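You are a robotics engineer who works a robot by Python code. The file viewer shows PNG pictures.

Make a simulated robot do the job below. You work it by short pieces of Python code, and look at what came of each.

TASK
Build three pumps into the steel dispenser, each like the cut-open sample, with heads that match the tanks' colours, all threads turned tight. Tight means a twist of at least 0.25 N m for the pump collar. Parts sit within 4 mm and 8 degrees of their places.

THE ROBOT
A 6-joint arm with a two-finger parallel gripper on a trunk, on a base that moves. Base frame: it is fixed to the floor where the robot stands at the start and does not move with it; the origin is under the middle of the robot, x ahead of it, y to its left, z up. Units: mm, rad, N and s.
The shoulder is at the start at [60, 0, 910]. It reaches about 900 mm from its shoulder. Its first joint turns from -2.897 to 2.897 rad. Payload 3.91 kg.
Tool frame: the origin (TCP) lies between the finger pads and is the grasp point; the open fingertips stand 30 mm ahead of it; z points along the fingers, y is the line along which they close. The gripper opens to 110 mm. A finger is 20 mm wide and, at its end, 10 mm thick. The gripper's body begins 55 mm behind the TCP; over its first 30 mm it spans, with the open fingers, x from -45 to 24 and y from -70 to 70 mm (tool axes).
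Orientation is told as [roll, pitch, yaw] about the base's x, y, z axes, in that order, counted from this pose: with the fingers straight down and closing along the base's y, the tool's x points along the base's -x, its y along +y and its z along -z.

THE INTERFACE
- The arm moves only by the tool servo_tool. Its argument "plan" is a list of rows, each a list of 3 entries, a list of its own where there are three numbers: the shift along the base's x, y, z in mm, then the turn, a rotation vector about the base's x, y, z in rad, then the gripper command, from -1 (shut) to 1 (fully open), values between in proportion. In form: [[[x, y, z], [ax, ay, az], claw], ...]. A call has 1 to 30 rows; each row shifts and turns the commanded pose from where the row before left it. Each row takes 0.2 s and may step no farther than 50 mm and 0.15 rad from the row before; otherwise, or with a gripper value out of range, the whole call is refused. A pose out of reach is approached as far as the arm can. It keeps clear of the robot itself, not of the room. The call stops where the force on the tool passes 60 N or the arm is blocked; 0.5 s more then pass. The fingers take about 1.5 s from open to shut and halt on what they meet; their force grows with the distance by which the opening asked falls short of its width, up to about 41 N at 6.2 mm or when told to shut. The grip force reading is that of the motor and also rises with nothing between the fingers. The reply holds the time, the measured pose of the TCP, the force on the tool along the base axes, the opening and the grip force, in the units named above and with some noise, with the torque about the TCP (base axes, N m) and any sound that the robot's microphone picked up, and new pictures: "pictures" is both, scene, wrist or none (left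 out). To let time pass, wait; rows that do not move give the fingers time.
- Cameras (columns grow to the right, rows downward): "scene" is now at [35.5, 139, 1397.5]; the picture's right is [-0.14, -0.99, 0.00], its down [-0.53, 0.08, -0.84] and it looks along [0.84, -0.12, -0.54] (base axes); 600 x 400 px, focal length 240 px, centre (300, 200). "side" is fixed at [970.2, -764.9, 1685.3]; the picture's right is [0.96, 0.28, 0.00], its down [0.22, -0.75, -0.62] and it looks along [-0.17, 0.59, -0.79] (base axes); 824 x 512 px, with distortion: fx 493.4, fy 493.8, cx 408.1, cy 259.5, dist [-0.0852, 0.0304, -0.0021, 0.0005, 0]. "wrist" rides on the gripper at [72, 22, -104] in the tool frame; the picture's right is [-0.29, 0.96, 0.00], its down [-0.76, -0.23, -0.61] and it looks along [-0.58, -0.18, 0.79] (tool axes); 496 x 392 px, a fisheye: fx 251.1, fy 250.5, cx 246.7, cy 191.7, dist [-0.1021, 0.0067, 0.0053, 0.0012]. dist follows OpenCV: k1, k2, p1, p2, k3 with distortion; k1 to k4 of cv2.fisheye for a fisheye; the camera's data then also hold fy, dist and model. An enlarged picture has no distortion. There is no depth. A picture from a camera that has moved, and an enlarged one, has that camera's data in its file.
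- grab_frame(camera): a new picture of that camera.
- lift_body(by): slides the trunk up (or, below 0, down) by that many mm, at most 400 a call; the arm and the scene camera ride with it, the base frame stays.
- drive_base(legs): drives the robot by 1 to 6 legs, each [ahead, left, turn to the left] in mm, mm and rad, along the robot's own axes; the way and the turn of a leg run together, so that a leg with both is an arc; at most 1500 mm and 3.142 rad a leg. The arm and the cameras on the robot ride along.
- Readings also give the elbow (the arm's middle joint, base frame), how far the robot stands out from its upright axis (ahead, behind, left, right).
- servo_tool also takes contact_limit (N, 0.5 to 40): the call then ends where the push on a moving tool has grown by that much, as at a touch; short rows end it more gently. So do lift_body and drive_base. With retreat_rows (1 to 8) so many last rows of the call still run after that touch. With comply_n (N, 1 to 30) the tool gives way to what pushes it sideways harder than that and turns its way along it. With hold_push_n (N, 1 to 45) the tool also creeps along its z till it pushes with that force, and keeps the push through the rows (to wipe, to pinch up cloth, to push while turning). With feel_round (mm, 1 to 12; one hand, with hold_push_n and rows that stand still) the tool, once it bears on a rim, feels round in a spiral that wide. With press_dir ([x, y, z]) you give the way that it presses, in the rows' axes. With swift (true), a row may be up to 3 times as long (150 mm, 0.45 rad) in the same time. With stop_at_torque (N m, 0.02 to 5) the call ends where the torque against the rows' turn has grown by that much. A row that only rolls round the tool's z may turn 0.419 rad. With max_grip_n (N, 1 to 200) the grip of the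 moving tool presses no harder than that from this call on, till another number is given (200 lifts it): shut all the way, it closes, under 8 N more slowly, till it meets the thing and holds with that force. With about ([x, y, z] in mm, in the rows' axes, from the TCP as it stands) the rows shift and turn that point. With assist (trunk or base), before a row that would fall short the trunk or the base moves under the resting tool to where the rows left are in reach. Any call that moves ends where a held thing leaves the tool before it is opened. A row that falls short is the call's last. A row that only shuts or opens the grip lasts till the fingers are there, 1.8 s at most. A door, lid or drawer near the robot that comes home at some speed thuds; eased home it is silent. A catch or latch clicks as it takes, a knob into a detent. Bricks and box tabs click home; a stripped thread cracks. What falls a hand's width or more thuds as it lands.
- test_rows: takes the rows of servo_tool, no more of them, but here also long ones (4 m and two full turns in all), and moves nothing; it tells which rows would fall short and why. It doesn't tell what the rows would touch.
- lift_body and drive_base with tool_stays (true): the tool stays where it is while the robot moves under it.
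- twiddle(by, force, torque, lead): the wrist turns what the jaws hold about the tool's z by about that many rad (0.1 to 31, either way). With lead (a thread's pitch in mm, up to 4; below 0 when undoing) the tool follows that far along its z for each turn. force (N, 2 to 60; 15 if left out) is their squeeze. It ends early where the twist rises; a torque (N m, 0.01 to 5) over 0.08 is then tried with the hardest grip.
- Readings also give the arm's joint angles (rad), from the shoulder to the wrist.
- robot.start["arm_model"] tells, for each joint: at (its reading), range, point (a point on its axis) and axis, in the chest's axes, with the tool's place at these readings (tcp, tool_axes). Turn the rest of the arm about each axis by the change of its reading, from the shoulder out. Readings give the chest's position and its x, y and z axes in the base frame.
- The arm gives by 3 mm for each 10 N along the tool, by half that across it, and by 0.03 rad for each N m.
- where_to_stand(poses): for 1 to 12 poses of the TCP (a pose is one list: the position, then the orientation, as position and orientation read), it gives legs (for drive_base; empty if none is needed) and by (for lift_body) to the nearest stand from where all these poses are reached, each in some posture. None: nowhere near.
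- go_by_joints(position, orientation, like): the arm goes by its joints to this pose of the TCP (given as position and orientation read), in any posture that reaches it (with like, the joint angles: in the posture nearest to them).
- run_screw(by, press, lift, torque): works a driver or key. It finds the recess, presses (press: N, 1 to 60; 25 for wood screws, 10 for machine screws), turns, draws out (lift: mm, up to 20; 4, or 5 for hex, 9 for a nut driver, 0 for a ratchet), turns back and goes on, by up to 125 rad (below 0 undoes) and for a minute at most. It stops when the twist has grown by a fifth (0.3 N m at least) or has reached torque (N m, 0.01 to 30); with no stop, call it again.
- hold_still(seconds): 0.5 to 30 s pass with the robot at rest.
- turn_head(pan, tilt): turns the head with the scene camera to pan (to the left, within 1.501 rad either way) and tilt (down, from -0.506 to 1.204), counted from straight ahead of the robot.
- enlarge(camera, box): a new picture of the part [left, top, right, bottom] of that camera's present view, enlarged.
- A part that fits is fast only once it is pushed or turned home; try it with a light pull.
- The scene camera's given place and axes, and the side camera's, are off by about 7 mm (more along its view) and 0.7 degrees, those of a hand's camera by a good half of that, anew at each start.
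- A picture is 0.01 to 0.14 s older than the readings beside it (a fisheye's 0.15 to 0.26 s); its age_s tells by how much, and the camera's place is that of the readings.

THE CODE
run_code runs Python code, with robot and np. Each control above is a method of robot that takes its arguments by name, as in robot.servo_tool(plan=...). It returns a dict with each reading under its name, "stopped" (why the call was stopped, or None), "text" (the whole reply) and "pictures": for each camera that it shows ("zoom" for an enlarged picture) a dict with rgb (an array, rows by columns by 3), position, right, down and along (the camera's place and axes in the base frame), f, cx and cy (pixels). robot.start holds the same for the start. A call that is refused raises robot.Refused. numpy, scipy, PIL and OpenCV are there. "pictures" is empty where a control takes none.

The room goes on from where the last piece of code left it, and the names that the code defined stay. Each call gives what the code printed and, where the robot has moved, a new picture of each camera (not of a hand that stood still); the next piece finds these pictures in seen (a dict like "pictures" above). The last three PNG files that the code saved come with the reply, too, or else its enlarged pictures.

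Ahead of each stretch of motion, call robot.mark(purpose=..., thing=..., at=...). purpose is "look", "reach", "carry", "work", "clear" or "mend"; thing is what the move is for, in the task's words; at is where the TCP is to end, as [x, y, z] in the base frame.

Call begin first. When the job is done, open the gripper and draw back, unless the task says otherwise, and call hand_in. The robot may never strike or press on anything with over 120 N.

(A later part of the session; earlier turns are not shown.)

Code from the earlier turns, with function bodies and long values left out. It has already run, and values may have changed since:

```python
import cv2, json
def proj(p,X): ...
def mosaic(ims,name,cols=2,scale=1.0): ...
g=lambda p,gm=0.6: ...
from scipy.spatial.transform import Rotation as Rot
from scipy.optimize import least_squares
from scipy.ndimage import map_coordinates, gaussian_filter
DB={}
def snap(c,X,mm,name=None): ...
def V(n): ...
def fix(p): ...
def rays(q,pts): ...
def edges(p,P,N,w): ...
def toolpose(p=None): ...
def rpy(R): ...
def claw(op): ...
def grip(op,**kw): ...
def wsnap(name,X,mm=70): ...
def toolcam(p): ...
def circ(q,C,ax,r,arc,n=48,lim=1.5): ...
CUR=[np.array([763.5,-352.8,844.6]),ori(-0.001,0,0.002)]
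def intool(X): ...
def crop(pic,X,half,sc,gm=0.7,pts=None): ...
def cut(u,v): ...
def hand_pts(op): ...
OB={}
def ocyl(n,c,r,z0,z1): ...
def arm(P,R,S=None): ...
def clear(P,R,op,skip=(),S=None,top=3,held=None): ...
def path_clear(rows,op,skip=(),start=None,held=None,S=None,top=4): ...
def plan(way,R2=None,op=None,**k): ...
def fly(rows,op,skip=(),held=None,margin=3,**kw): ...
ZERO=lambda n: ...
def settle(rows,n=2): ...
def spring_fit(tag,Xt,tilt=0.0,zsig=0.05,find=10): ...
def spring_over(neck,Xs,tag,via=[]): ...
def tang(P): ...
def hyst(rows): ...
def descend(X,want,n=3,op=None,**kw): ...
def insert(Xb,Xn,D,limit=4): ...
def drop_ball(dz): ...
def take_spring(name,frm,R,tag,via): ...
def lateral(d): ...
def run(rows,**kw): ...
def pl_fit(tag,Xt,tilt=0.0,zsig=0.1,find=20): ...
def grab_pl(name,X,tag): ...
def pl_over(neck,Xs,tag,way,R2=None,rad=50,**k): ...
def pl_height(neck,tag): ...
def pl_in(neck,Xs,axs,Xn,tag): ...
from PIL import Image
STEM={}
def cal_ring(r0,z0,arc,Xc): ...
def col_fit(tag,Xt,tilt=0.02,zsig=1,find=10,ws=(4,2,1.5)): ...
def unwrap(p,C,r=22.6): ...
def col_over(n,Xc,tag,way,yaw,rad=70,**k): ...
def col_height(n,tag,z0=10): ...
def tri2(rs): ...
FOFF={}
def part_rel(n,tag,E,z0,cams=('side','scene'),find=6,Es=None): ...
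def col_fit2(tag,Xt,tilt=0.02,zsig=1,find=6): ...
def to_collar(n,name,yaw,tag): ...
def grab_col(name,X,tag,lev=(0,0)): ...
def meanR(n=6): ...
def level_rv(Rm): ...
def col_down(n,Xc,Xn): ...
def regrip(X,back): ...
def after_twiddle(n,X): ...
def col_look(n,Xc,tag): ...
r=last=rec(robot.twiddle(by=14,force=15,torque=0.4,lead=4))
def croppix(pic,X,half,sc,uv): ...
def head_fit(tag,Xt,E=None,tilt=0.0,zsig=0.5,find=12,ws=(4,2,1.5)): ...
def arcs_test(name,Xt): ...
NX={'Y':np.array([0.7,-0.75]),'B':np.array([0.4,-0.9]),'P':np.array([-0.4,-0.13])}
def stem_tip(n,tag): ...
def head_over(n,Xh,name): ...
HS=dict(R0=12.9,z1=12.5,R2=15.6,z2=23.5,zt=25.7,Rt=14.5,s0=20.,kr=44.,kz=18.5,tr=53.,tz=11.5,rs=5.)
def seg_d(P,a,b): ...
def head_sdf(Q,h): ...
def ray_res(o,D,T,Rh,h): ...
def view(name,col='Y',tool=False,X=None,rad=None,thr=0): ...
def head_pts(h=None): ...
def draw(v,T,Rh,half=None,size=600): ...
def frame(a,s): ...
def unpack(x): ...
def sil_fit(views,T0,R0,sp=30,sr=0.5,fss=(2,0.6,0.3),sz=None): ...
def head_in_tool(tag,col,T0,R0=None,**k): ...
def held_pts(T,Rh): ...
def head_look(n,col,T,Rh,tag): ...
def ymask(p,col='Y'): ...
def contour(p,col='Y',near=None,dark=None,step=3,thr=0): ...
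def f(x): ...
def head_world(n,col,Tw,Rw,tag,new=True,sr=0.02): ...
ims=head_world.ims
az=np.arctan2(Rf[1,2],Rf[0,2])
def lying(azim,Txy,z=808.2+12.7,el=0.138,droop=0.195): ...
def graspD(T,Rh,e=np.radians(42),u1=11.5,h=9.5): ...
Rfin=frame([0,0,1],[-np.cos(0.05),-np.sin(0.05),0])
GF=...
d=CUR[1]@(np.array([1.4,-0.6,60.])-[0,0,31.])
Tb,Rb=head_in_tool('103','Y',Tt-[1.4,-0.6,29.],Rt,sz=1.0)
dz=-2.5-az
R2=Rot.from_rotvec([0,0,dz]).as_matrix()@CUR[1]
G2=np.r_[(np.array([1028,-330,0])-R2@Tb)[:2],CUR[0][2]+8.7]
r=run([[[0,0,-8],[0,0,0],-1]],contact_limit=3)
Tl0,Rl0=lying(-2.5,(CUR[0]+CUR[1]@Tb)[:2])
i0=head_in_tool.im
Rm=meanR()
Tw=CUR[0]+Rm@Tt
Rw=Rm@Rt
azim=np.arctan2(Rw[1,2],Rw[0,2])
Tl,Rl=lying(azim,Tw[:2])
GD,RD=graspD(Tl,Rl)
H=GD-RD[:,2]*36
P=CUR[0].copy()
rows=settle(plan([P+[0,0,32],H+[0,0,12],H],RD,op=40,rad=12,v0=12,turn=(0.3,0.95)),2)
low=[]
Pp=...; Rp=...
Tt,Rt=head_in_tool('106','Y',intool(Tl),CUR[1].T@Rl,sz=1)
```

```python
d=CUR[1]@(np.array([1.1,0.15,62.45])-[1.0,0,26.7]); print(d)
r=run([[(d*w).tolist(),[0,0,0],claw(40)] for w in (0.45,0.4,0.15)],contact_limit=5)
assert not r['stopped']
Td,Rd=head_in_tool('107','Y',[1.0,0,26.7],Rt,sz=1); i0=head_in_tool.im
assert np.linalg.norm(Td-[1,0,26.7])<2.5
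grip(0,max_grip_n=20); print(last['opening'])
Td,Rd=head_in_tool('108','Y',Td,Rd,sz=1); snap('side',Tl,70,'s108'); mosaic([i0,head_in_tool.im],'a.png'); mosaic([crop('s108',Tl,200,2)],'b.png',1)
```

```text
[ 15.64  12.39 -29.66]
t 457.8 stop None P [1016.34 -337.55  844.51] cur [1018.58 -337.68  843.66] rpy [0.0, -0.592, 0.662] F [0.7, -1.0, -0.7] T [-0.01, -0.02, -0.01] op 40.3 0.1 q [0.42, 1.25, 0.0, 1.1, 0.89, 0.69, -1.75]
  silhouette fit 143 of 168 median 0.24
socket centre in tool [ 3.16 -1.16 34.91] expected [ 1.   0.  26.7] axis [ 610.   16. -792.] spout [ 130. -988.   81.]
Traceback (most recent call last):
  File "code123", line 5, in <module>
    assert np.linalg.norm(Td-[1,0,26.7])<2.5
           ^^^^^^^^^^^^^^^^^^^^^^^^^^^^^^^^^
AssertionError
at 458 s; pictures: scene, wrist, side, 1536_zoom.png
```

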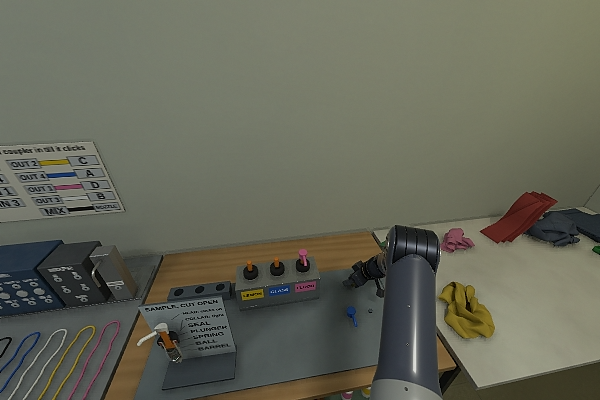

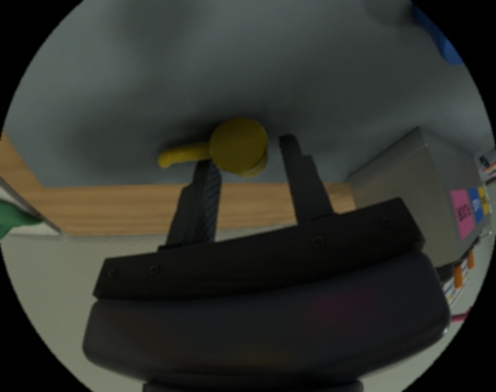

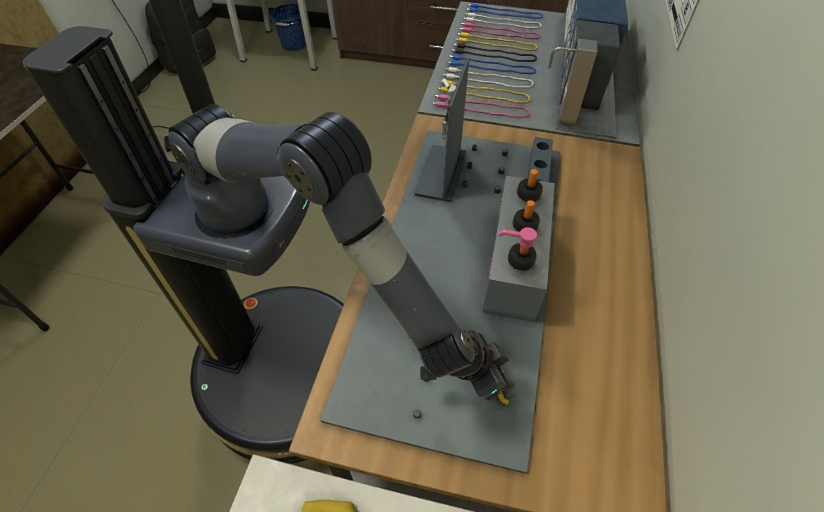

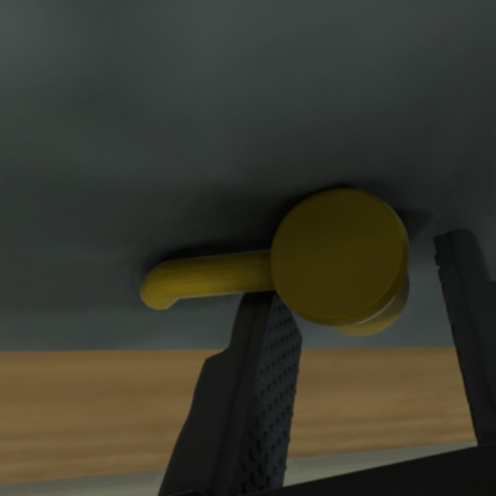

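```python
def view_model(name,T,Rh,tool=True,w=4,n=None):
    """edge points found from the model's own outline (needs no colour mask)"""
    p=DB[name]; q=toolcam(p) if tool else fix(p); H_,W_=p['rgb'].shape[:2]
    uv=proj(q,T+head_pts()@Rh.T); lo=np.maximum(uv.min(0)-45,0); hi=np.minimum(uv.max(0)+45,[W_,H_]); us=np.arange(lo[0],hi[0],2.); vs_=np.arange(lo[1],hi[1],2.)
    U,Vv=np.meshgrid(us,vs_); D=rays(q,np.stack([U.ravel(),Vv.ravel()],1)); D/=np.linalg.norm(D,axis=1)[:,None]
    S=ray_res(q['position'],D,T,Rh,HS).reshape(U.shape); M=(cv2.resize(S,None,fx=4,fy=4,interpolation=cv2.INTER_LINEAR)<0).astype(np.uint8)
    c=max(cv2.findContours(M,cv2.RETR_EXTERNAL,cv2.CHAIN_APPROX_NONE)[0],key=len)[:,0]; c=gaussian_filter(((c+0.5)/4-0.5)*2+lo,(4,0),mode='wrap')
    t=np.roll(c,-3,0)-np.roll(c,3,0); t/=np.linalg.norm(t,axis=1)[:,None]+1e-9; c=c[::6]; t=t[::6]
    e,ok=edges(p,c,np.stack([t[:,1],-t[:,0]],1),w); D=rays(q,e[ok]); return dict(name=name,q=q,c=e[ok],o=q['position'],D=D/np.linalg.norm(D,axis=1)[:,None])
Rexp=CUR[1].T@Rl
for nm,T0_ in [('w106',[1.2,0.1,62.4]),('w107',[1.5,0,27.5])]:
    T_,R_=np.array(T0_),Rexp
    for w in (6,3):
        v=view_model(nm,T_,R_,w=w); T_,R_=sil_fit([v],T_,Rexp,sr=0.002,sp=3)
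    print(nm,T_,R_[:,2],R_[:,0]); ims.append(draw(v,T_,R_,size=800))
mosaic(ims[-2:],'a.png'); Td,Rd=T_,R_
print('edge crosses the axis at u',(10-Td[0])/Rd[0,2],'depth along finger',31.4-(Td[2]+(10-Td[0])/Rd[0,2]*Rd[2,2]))
```

```text
silhouette fit 229 of 234 median 0.11
  silhouette fit 233 of 235 median 0.11
w106 [ 1.47  0.44 61.66] [ 0.74 -0.   -0.67] [ 0.12 -0.98  0.14]
  silhouette fit 218 of 220 median 0.1
  silhouette fit 218 of 220 median 0.11
w107 [ 1.79  0.09 27.95] [ 0.74 -0.   -0.67] [ 0.12 -0.98  0.14]
edge crosses the axis at u 11.028744437807267 depth along finger 10.80416656741054
at 458 s; pictures: a.png
```

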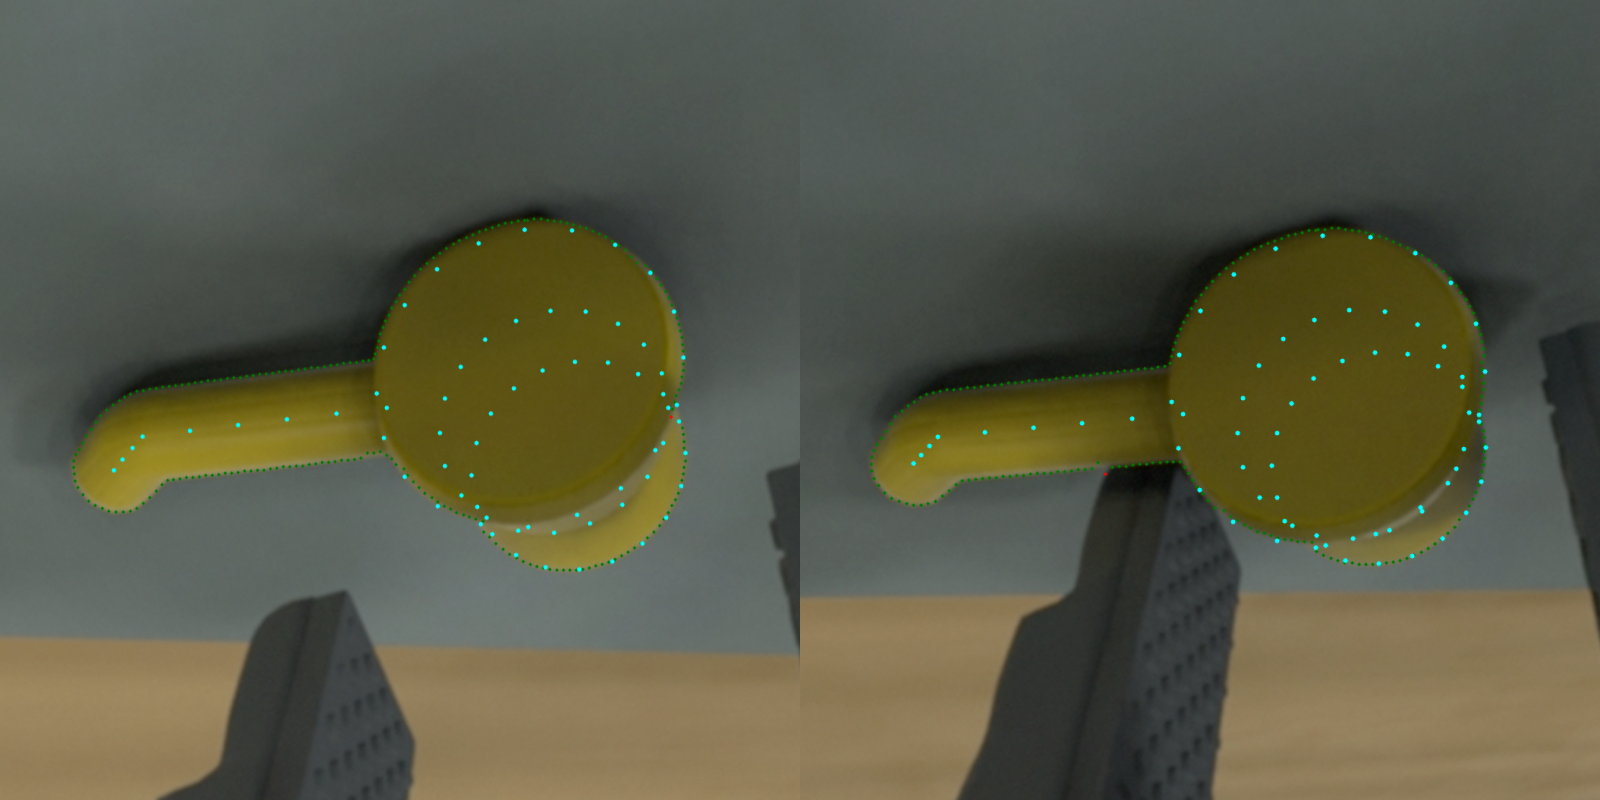

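```python
d=CUR[1]@np.array([0.7,0,1.5]); run([[d.tolist(),[0,0,0],claw(40)],[[0,0,0],[0,0,0],-1]],max_grip_n=22); print(last['opening'])
def track(tag,T,Rh,sr=0.03,ws=(6,3),mm=78):
    P,R=toolpose(); wsnap('w'+tag,P+R@(np.array(T)+Rh@[16,0,16]),mm); T_,R_=np.array(T,float),Rh
    for w in ws:
        v=view_model('w'+tag,T_,R_,w=w); T_,R_=sil_fit([v],T_,R_,sr=sr,sp=2)
    print('socket in tool',T_,'axis',R_[:,2].round(3),'spout',R_[:,0].round(3),'turned by (mrad)',(Rot.from_matrix(R_@Rh.T).as_rotvec()*1000).round(0)); track.im=draw(v,T_,R_,size=800); return T_,R_
Td,Rd=track('108',Td-[0.7,0,1.5],Rd); i0=track.im
assert 23<last['opening']<27.5
OB.pop('yl')
robot.mark(purpose='mend',thing='yellow head',at=GF.tolist())
r=run([[[0,0,6],[0,0,0],-1],[[0,0,10],[0,0,0],-1]])
Td,Rd=track('109',Td,Rd); mosaic([i0,track.im],'a.png')
```

```text
t 459.2 stop None P [1017.72 -337.75  841.9 ] cur [1018.78 -337.52  842.02] rpy [0.001, -0.595, 0.659] F [-1.0, 0.2, 1.0] T [0.0, 0.0, -0.02] op 25.0 19.6 q [0.42, 1.25, 0.0, 1.1, 0.89, 0.69, -1.75]
25.0
  silhouette fit 162 of 196 median 0.15
  silhouette fit 211 of 220 median 0.1
socket in tool [ 0.91  0.23 23.67] axis [ 0.75 -0.   -0.66] spout [ 0.12 -0.98  0.14] turned by (mrad) [  6. -10.  -3.]
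t 460.1 stop None P [1017.98 -338.27  856.74] cur [1018.78 -337.52  858.02] rpy [0.0, -0.595, 0.663] F [-0.9, 0.2, -0.5] T [0.01, 0.02, 0.01] op 25.0 18.9 q [0.42, 1.22, 0.0, 1.11, 0.87, 0.7, -1.73]
  silhouette fit 193 of 217 median 0.1
  silhouette fit 200 of 216 median 0.1
socket in tool [ 0.78  0.13 24.36] axis [ 0.74 -0.   -0.67] spout [ 0.12 -0.98  0.13] turned by (mrad) [ 1. 15. -2.]
at 460 s; pictures: scene, wrist, side, a.png
```

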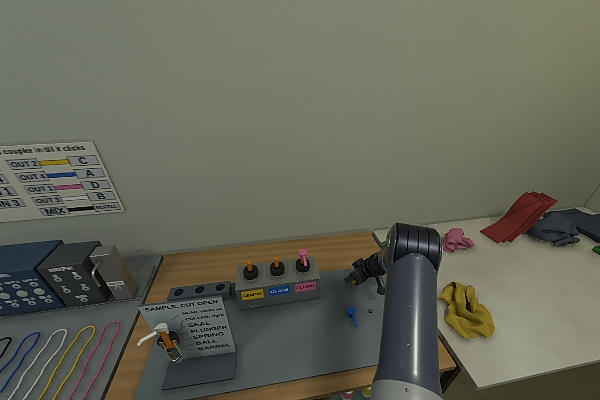

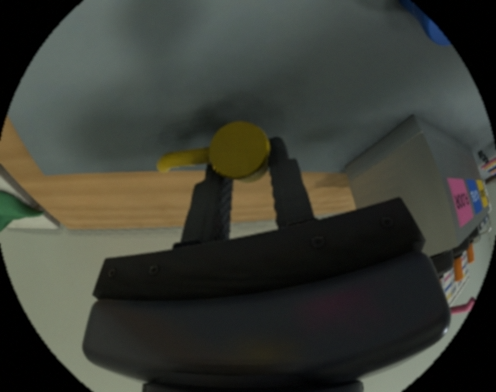

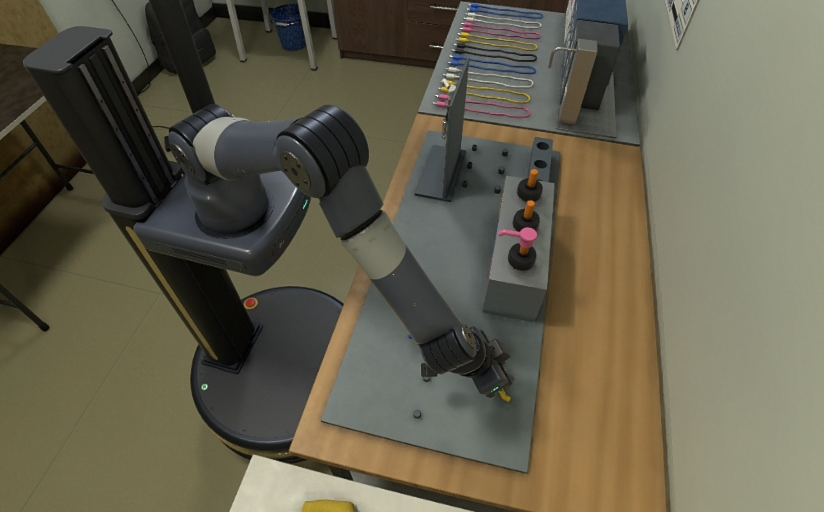

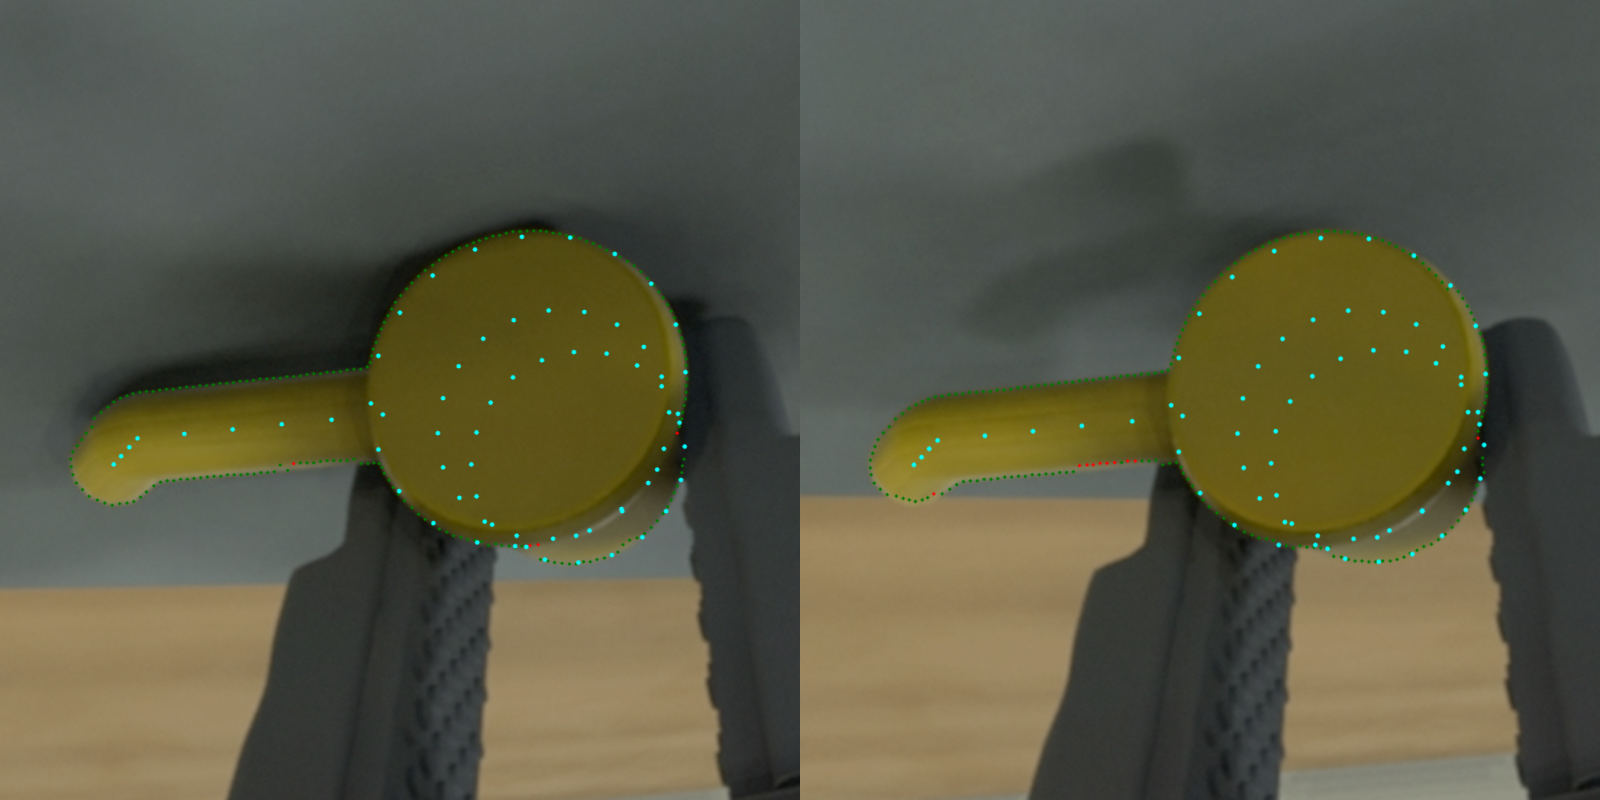

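```python
RF=Rfin@Rd.T; Tfin=V('neckY')+[0,0,7.4]+np.r_[STEM['Y'][:2],45+9]; H=Tfin-RF@Td; P=CUR[0].copy()
print(rpy(RF),H)
rows=settle(plan([P+[0,0,60],np.r_[1005,-290,H[2]+34],np.r_[H[0],H[1]-30,H[2]+34],H+[0,0,8],H],RF,rad=55,v0=12,vmax=30,v1=10,turn=(0.03,0.62)),2)
print(len(rows)); print(path_clear(rows,26,[],held=held_pts(Td,Rd)))
print(robot.test_rows(plan=rows[:30])['text'])
Pp,Rp=CUR[0].copy(),CUR[1].copy()
for i,(d_,rv_,_) in enumerate(rows):
    Pp=Pp+d_; Rp=Rot.from_rotvec(rv_).as_matrix()@Rp; W,E,L=arm(Pp,Rp); fa=(W-E)/np.linalg.norm(W-E); allp=Pp+np.vstack(list(hand_pts(26).values()))@Rp.T
    print(i,Pp.round(0),Rp[:,2].round(2),'wrist bend',np.arccos(fa@Rp[:,2]).round(2),'reach',round(L),'low',allp[:,2].min().round(0),clear(Pp,Rp,26,top=1,held=held_pts(Td,Rd)))
```

```text
[-0.    0.84 -1.34] [1010.59   34.92 1023.25]
27
[(3.7, 'finger', 'stemY', 24), (7.4, 'held', 'stemY', 24), (14.3, 'finger', 'headonP', 16), (15.7, 'finger', 'spoutP', 17)]
every row is in reach
0 [1019. -338.  877.] [ 0.44  0.34 -0.83] wrist bend 0.66 reach 561 low 845.0 [(78.5, 'cam', 'pegP')]
1 [1019. -337.  896.] [ 0.39  0.33 -0.86] wrist bend 0.71 reach 565 low 862.0 [(106.3, 'held', 'headB')]
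2 [1018. -336.  915.] [ 0.34  0.32 -0.88] wrist bend 0.77 reach 571 low 879.0 [(110.9, 'finger', 'disp')]
3 [1017. -332.  933.] [ 0.29  0.32 -0.9 ] wrist bend 0.85 reach 578 low 896.0 [(107.6, 'finger', 'disp')]
4 [1016. -326.  951.] [ 0.23  0.33 -0.92] wrist bend 0.93 reach 585 low 913.0 [(102.5, 'finger', 'disp')]
5 [1014. -320.  969.] [ 0.18  0.34 -0.92] wrist bend 1.03 reach 593 low 930.0 [(97.7, 'finger', 'disp')]
6 [1012. -314.  987.] [ 0.12  0.35 -0.93] wrist bend 1.13 reach 602 low 948.0 [(96.0, 'finger', 'disp')]
7 [1010. -308. 1005.] [ 0.07  0.38 -0.92] wrist bend 1.23 reach 611 low 967.0 [(98.9, 'finger', 'disp')]
8 [1009. -300. 1022.] [ 0.02  0.4  -0.92] wrist bend 1.33 reach 620 low 983.0 [(104.3, 'finger', 'disp')]
9 [1007. -289. 1037.] [-0.02  0.43 -0.9 ] wrist bend 1.42 reach 628 low 998.0 [(100.4, 'finger', 'headonP')]
10 [1006. -274. 1048.] [-0.06  0.47 -0.88] wrist bend 1.49 reach 633 low 1009.0 [(86.3, 'finger', 'headonP')]
11 [1006. -256. 1055.] [-0.1   0.5  -0.86] wrist bend 1.54 reach 637 low 1016.0 [(71.0, 'finger', 'headonP')]
12 [1006. -237. 1057.] [-0.13  0.54 -0.83] wrist bend 1.58 reach 639 low 1019.0 [(55.2, 'finger', 'headonP')]
13 [1006. -218. 1057.] [-0.15  0.58 -0.8 ] wrist bend 1.61 reach 640 low 1021.0 [(40.6, 'finger', 'headonP')]
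14 [1007. -199. 1057.] [-0.16  0.62 -0.77] wrist bend 1.62 reach 640 low 1023.0 [(28.4, 'finger', 'headonP')]
15 [1007. -180. 1057.] [-0.17  0.66 -0.73] wrist bend 1.63 reach 639 low 1025.0 [(16.8, 'finger', 'headonP')]
16 [1007. -161. 1057.] [-0.17  0.7  -0.69] wrist bend 1.62 reach 637 low 1028.0 [(14.3, 'finger', 'headonP')]
17 [1008. -136. 1057.] [-0.17  0.72 -0.67] wrist bend 1.6 reach 632 low 1029.0 [(14.5, 'finger', 'headonP')]
18 [1008. -107. 1057.] [-0.17  0.72 -0.67] wrist bend 1.56 reach 629 low 1029.0 [(31.8, 'finger', 'headonP')]
19 [1009.  -77. 1057.] [-0.17  0.72 -0.67] wrist bend 1.52 reach 627 low 1029.0 [(29.0, 'finger', 'stemB')]
20 [1010.  -47. 1057.] [-0.17  0.72 -0.67] wrist bend 1.49 reach 626 low 1029.0 [(28.5, 'finger', 'stemB')]
21 [1010.  -17. 1057.] [-0.17  0.72 -0.67] wrist bend 1.46 reach 627 low 1029.0 [(42.2, 'finger', 'stemB')]
22 [1011.   11. 1050.] [-0.17  0.72 -0.67] wrist bend 1.42 reach 628 low 1022.0 [(27.3, 'finger', 'stemY')]
23 [1011.   30. 1036.] [-0.17  0.72 -0.67] wrist bend 1.39 reach 629 low 1007.0 [(7.9, 'finger', 'stemY')]
24 [1011.   35. 1023.] [-0.17  0.72 -0.67] wrist bend 1.37 reach 628 low 995.0 [(3.7, 'finger', 'stemY')]
25 [1011.   35. 1023.] [-0.17  0.72 -0.67] wrist bend 1.37 reach 628 low 995.0 [(3.7, 'finger', 'stemY')]
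26 [1011.   35. 1023.] [-0.17  0.72 -0.67] wrist bend 1.37 reach 628 low 995.0 [(3.7, 'finger', 'stemY')]
at 460 s; pictures: scene, wrist, side
```

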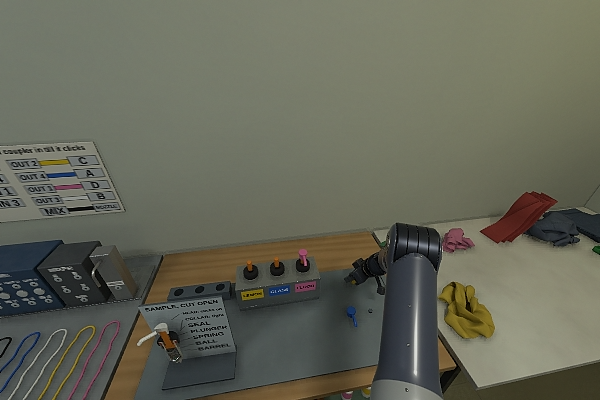

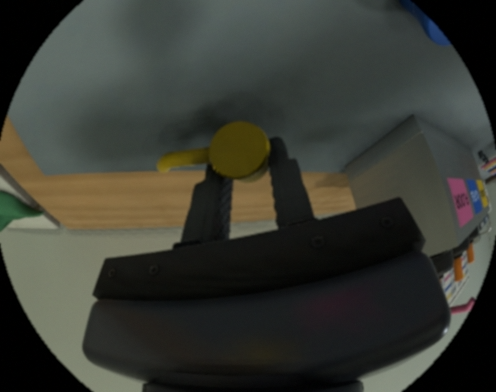

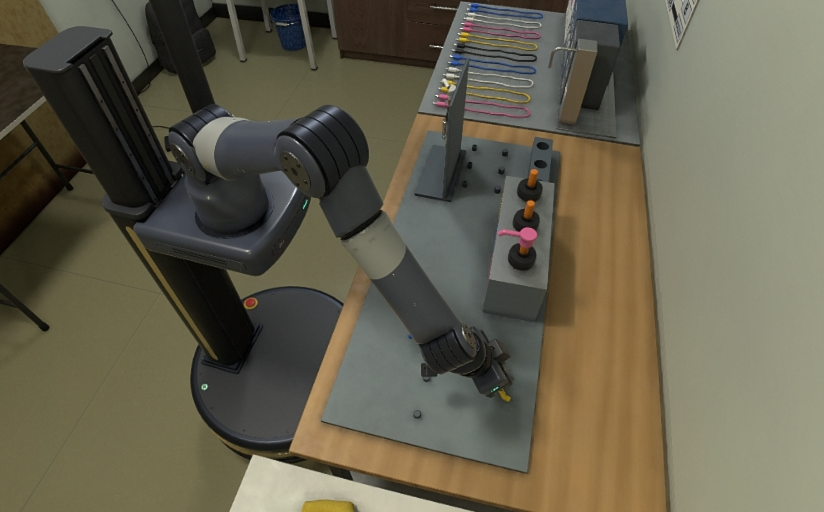

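```python
H=H+[0,0,3]
rows=settle(plan([P+[0,0,60],np.r_[1005,-290,H[2]+37],np.r_[H[0],H[1]-14,H[2]+37],H+[0,0,10],H],RF,rad=55,v0=12,vmax=30,v1=9,turn=(0.03,0.6)),2)
fly(rows,26,held=held_pts(Td,Rd)); assert not last['stopped']
Td,Rd=track('110',Td,Rd); i0=cv2.resize(track.im,(600,600))
def world_track(n,Tw,Rw,tag,sr=0.05,ws=(8,4,2.5)):
    N=V('neck'+n)+[0,0,7.4]; M=Tw+[-10,0,5]; snap('side',M,70,'s'+tag); snap('scene',M,70,'c'+tag)
    for w in ws:
        vs=[]
        for cam,nm in [('side','s'),('scene','c')]:
            v=view_model(nm+tag,Tw+FOFF[n,cam],Rw,tool=False,w=w if cam=='side' else max(2,w/2)); v['o']=v['o']-FOFF[n,cam]; v['q']=dict(v['q'],position=v['o']); vs.append(v)
        Tw,Rw=sil_fit(vs,Tw,Rw,sr=sr,sp=5)
    print('socket rel. flange',Tw-N,'stem tip',STEM[n],'axis',(Rw[:,2]*1000).round(0),'spout yaw',np.arctan2(-Rw[1,0],-Rw[0,0]).round(3))
    world_track.ims=[draw(v,Tw,Rw) for v in vs]; return Tw-N,Rw
Rm=meanR(); print('axis by the hand',Rm@Rd[:,2]*1000)
o,Rw=world_track('Y',CUR[0]+Rm@Td,Rm@Rd,'110'); mosaic([i0]+world_track.ims,'a.png',3)
```

```text
clearance [(3.7, 'finger', 'stemY', 25), (10.1, 'held', 'stemY', 25), (20.2, 'finger', 'headonP', 17), (22.3, 'finger', 'spoutP', 17)]
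t 466.2 stop None P [1009.08   35.33 1027.08] cur [1010.59   34.92 1026.25] rpy [-0.009, 0.836, -1.348] F [-0.5, -0.6, -0.2] T [-0.02, -0.02, -0.01] op 25.0 19.1 q [-0.11, 1.15, 0.0, 0.76, 0.84, 1.43, 1.25]
   >> mean force: [0.07, -0.07, -0.09]
  silhouette fit 213 of 219 median 0.08
  silhouette fit 217 of 219 median 0.07
socket in tool [ 0.63  0.04 23.55] axis [ 0.76 -0.   -0.65] spout [ 0.12 -0.98  0.14] turned by (mrad) [ -4. -26.   7.]
axis by the hand [ -0.29  25.75 999.67]
  silhouette fit 74 of 88 median 0.08
  silhouette fit 80 of 85 median 0.08
  silhouette fit 80 of 83 median 0.09
socket rel. flange [-4.07 -0.79 60.33] stem tip [ 0.53 -0.08 44.96] axis [   9.    8. 1000.] spout yaw 0.048
at 466 s; pictures: scene, wrist, side, a.png
```

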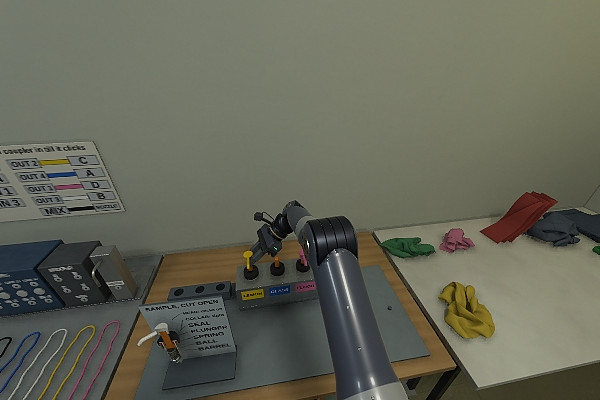

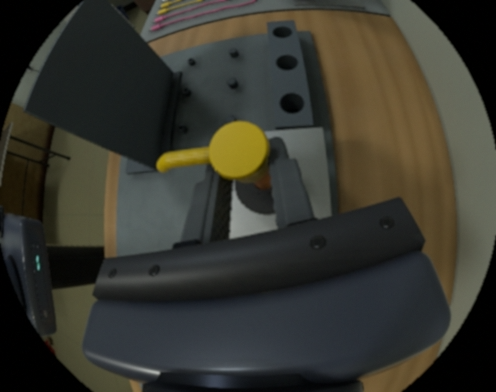

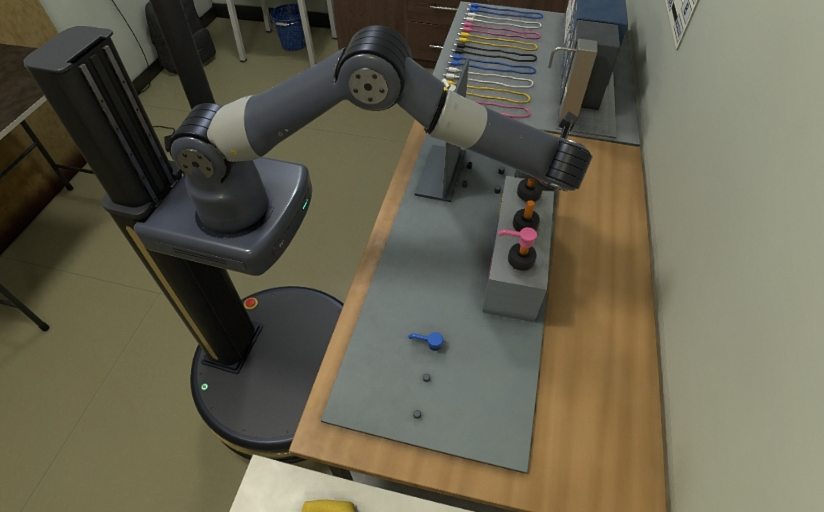

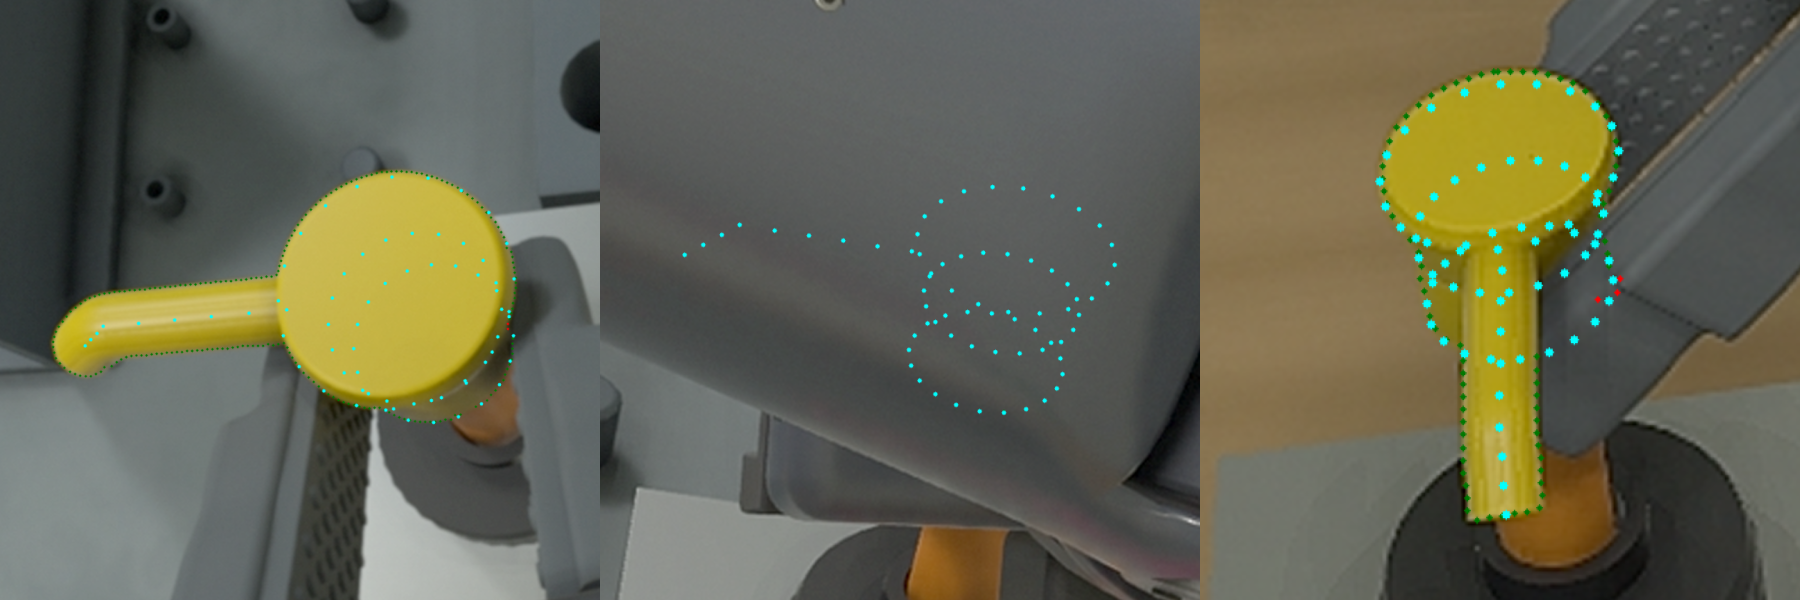

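```python
N=V('neckY')+[0,0,7.4]; Cc=N+np.r_[NX['Y'],3.5]
def collar_in_tool(tag,Pg,show_=True):
    Rm=meanR(); up=Rm.T@[0,0,1.]; X0=Rm.T@(Cc-Pg); P,R=toolpose(); p=wsnap('w'+tag,P+R@X0,70); q=toolcam(p)
    return p,q,X0,up
p,q,X0,up=collar_in_tool('111',CUR[0]+[-2,0,1])
I=cv2.resize(g(p,0.6),None,fx=2,fy=2,interpolation=cv2.INTER_CUBIC)
for r_,z_,col in [(25.4,0,(0,255,255)),(26.53,-20.48,(255,0,255)),(26.6,-4,(0,255,0)),(12,7.1,(255,255,0))]:
    P_,_,_=circ(q,X0+up*z_,up,r_,'all',24)
    for i,b in enumerate(P_):
        cv2.circle(I,(int(b[0]*2),int(b[1]*2)),2,col,-1)
        if z_==0 and i%2==0: cv2.putText(I,'%.1f'%(i*2*np.pi/24),(int(b[0]*2)+4,int(b[1]*2)),0,0.45,col)
Image.fromarray(I).save('a.png'); print(X0,up,CUR[0]+meanR()@q['position']-Cc)
```

```text
[-40.42   2.46  60.05] [ 0.74 -0.01 -0.67] [ 32.03 -39.17 194.76]
at 466 s; pictures: a.png
```

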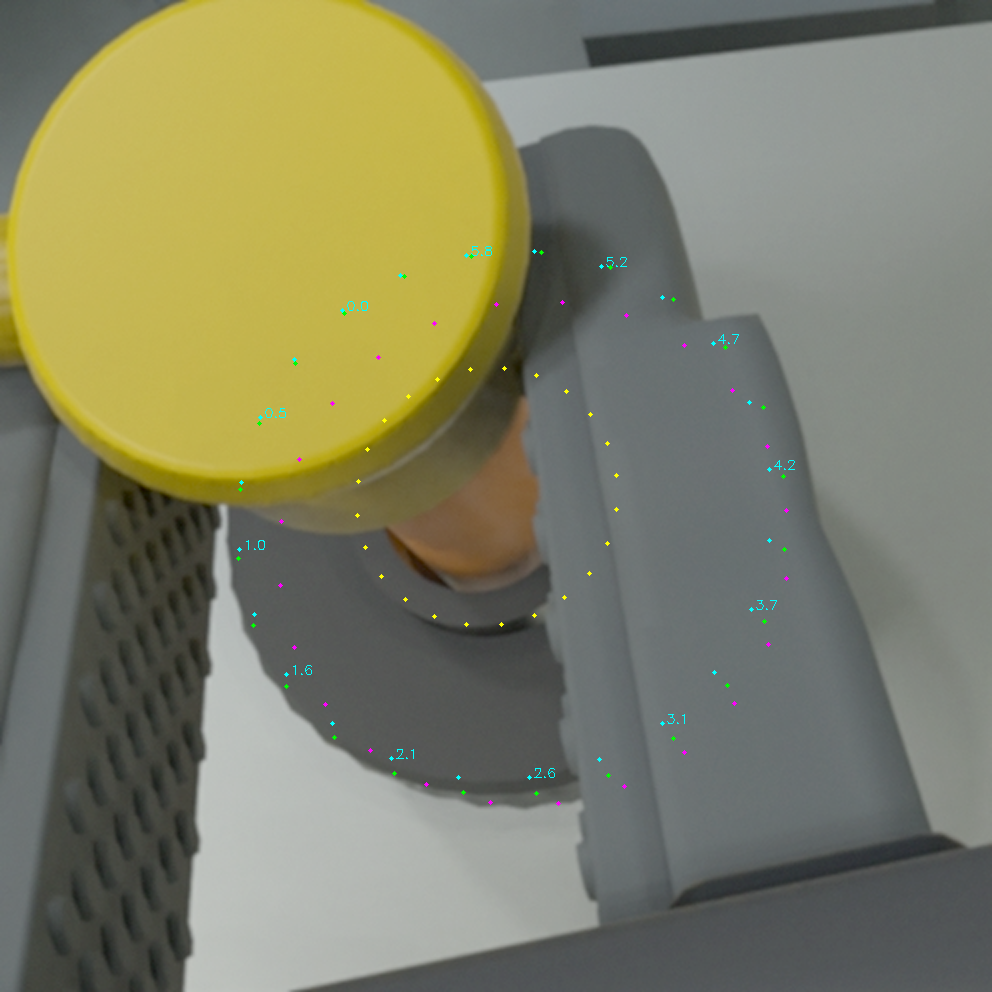

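```python
def joint(tag,Pg,Td,Rd):
    Rm=meanR(); up=Rm.T@[0,0,1.]; X0=Rm.T@(Cc-Pg); P,R=toolpose(); p=wsnap('w'+tag+'c',P+R@X0,70); q=toolcam(p)
    snap('scene',Pg+Rm@Td+[-10,0,5],70,'c'+tag); E=[(26.5,-4,(1.0,1.9)),(26.53,-20.48,(2.35,2.7)),(12,7.1,(2.0,2.7))]; x=np.r_[Pg,0,0,0]; Rw0=Rm@Rd
    for w in (7,4,2.5):
        Xc_=Rm.T@(Cc-x[:3]); ob=[]
        for r_,z_,a_ in E:
            P_,N_,s_=circ(q,Xc_+up*z_,up,r_,a_,30); Pe,ok=edges(p,P_,N_,w); ob.append((r_,z_,rays(q,Pe[ok])))
        Rw=Rot.from_rotvec(x[3:]/30).as_matrix()@Rw0
        v=view_model('c'+tag,x[:3]+Rm@Td+FOFF['Y','scene'],Rw,tool=False,w=max(2,w/2)); v['o']=v['o']-FOFF['Y','scene']; v['q']=dict(v['q'],position=v['o'])
        def f(x):
            Xc_=Rm.T@(Cc-x[:3]); o=q['position']; out=[]
            for r_,z_,d in ob: C_=Xc_+up*z_; out.append(np.linalg.norm(o+d*(((C_-o)@up)/(d@up))[:,None]-C_,axis=1)-r_)
            return np.concatenate(out+[ray_res(v['o'],v['D'],x[:3]+Rm@Td,Rot.from_rotvec(x[3:]/30).as_matrix()@Rw0,HS),np.repeat(x[3:]/30/0.03*0.1,9)])
        x=least_squares(f,x,loss='cauchy',f_scale=0.3,max_nfev=30).x
    Rw=Rot.from_rotvec(x[3:]/30).as_matrix()@Rw0; Tw=x[:3]+Rm@Td; r_=f(x)[:-27]; print('fit',(np.abs(r_)<0.4).sum(),len(r_),'socket rel. flange',Tw-N,'stem tip',STEM['Y'],'axis',(Rw[:,2]*1000).round(0),'tool',x[:3])
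    I=cv2.resize(g(p,0.6),None,fx=2,fy=2,interpolation=cv2.INTER_CUBIC); Xc_=Rm.T@(Cc-x[:3])
    for r_,z_,a_ in E:
        for b in circ(q,Xc_+up*z_,up,r_,a_,14)[0]: cv2.circle(I,(int(b[0]*2),int(b[1]*2)),2,(0,255,255),-1)
    mosaic([cv2.resize(I,(800,800)),draw(v,Tw,Rw,size=800)],'a.png'); return Tw-N,x[:3]
o,Pt=joint('112',CUR[0]+[-1.2,0,1],Td,Rd)
```

```text
fit 165 173 socket rel. flange [-0.71 -0.44 57.26] stem tip [ 0.53 -0.08 44.96] axis [   1.   16. 1000.] tool [1009.3    35.25 1026.08]
at 466 s; pictures: a.png
```

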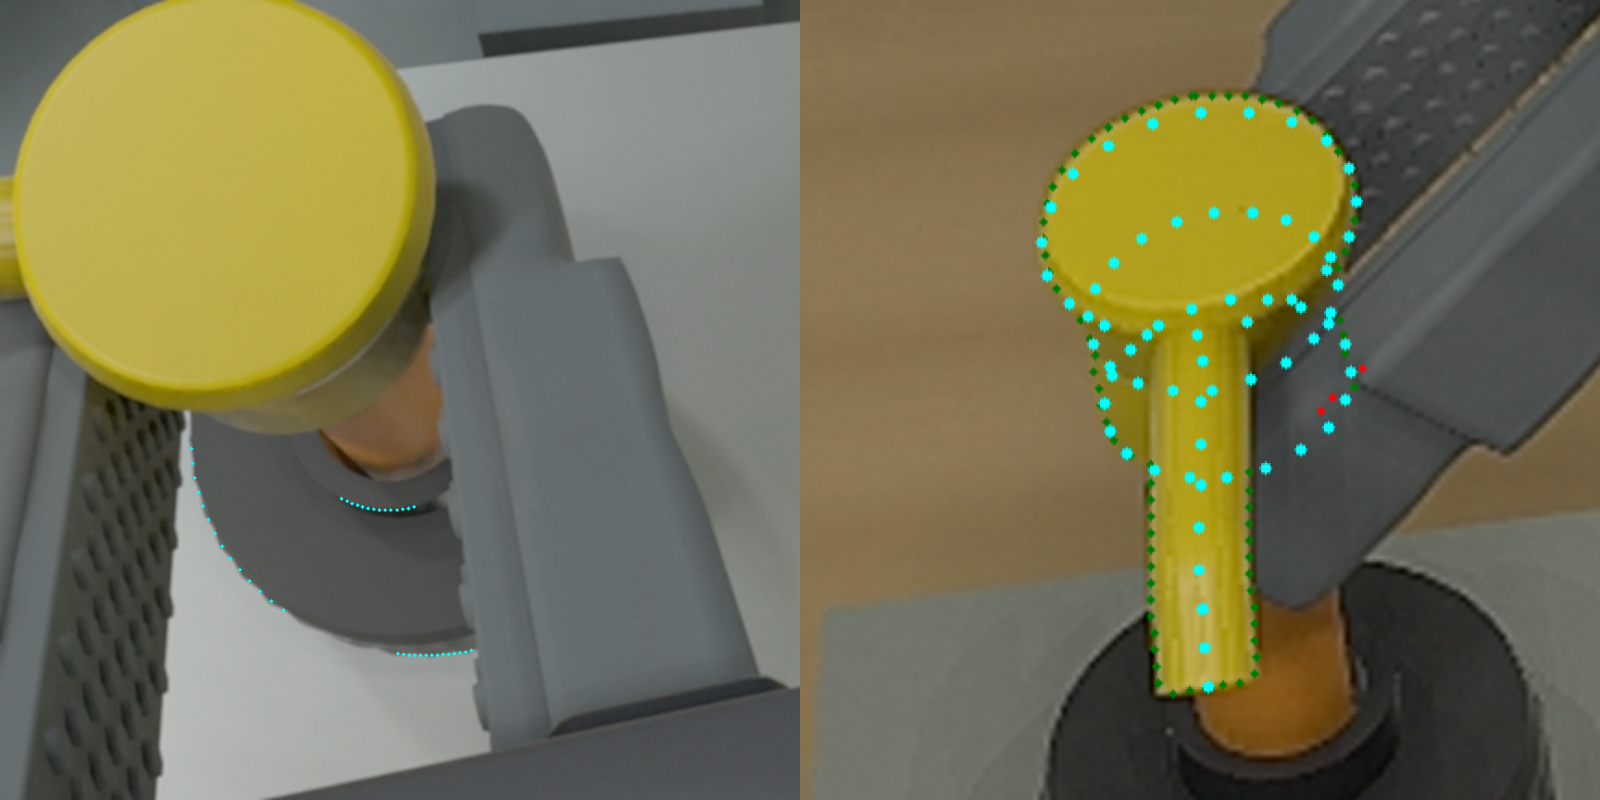

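```python
CUR[0]=Pt.copy()
r=run([[[0.9,0.1,-5],[0,0,0],-1],[[0,0,-7],[0,0,0],-1],[[0,0,-8],[0,0,0],-1]],contact_limit=3)
Td,Rd=track('113',Td,Rd)
o,Pt=joint('113',Pt+[1,0.2,-15.5],Td,Rd)
```

```text
t 467.8 stop stopped in row 3: the force on the tool changed by as much as was asked; the commanded pose now lies on the row's line, as far along as the tool got P [1009.87   35.44 1009.95] cur [1009.87   35.44 1009.95] rpy [-0.01, 0.838, -1.349] F [-0.9, 0.8, -0.7] T [-0.04, -0.03, 0.02] op 25.0 19.4 q [-0.11, 1.18, 0.0, 0.76, 0.84, 1.42, 1.23]
   >> stopped in row 3: the force on the tool changed by as much as was asked; the commanded pose now lies on the row's line, as far along as the tool got
  silhouette fit 212 of 219 median 0.1
  silhouette fit 216 of 220 median 0.1
socket in tool [ 0.56 -0.02 23.76] axis [ 0.76  0.   -0.66] spout [ 0.12 -0.98  0.14] turned by (mrad) [3. 4. 3.]
fit 150 163 socket rel. flange [ 0.35 -1.11 40.85] stem tip [ 0.53 -0.08 44.96] axis [  -1.   22. 1000.] tool [1010.46   34.47 1009.82]
at 468 s; pictures: scene, wrist, side, a.png
```

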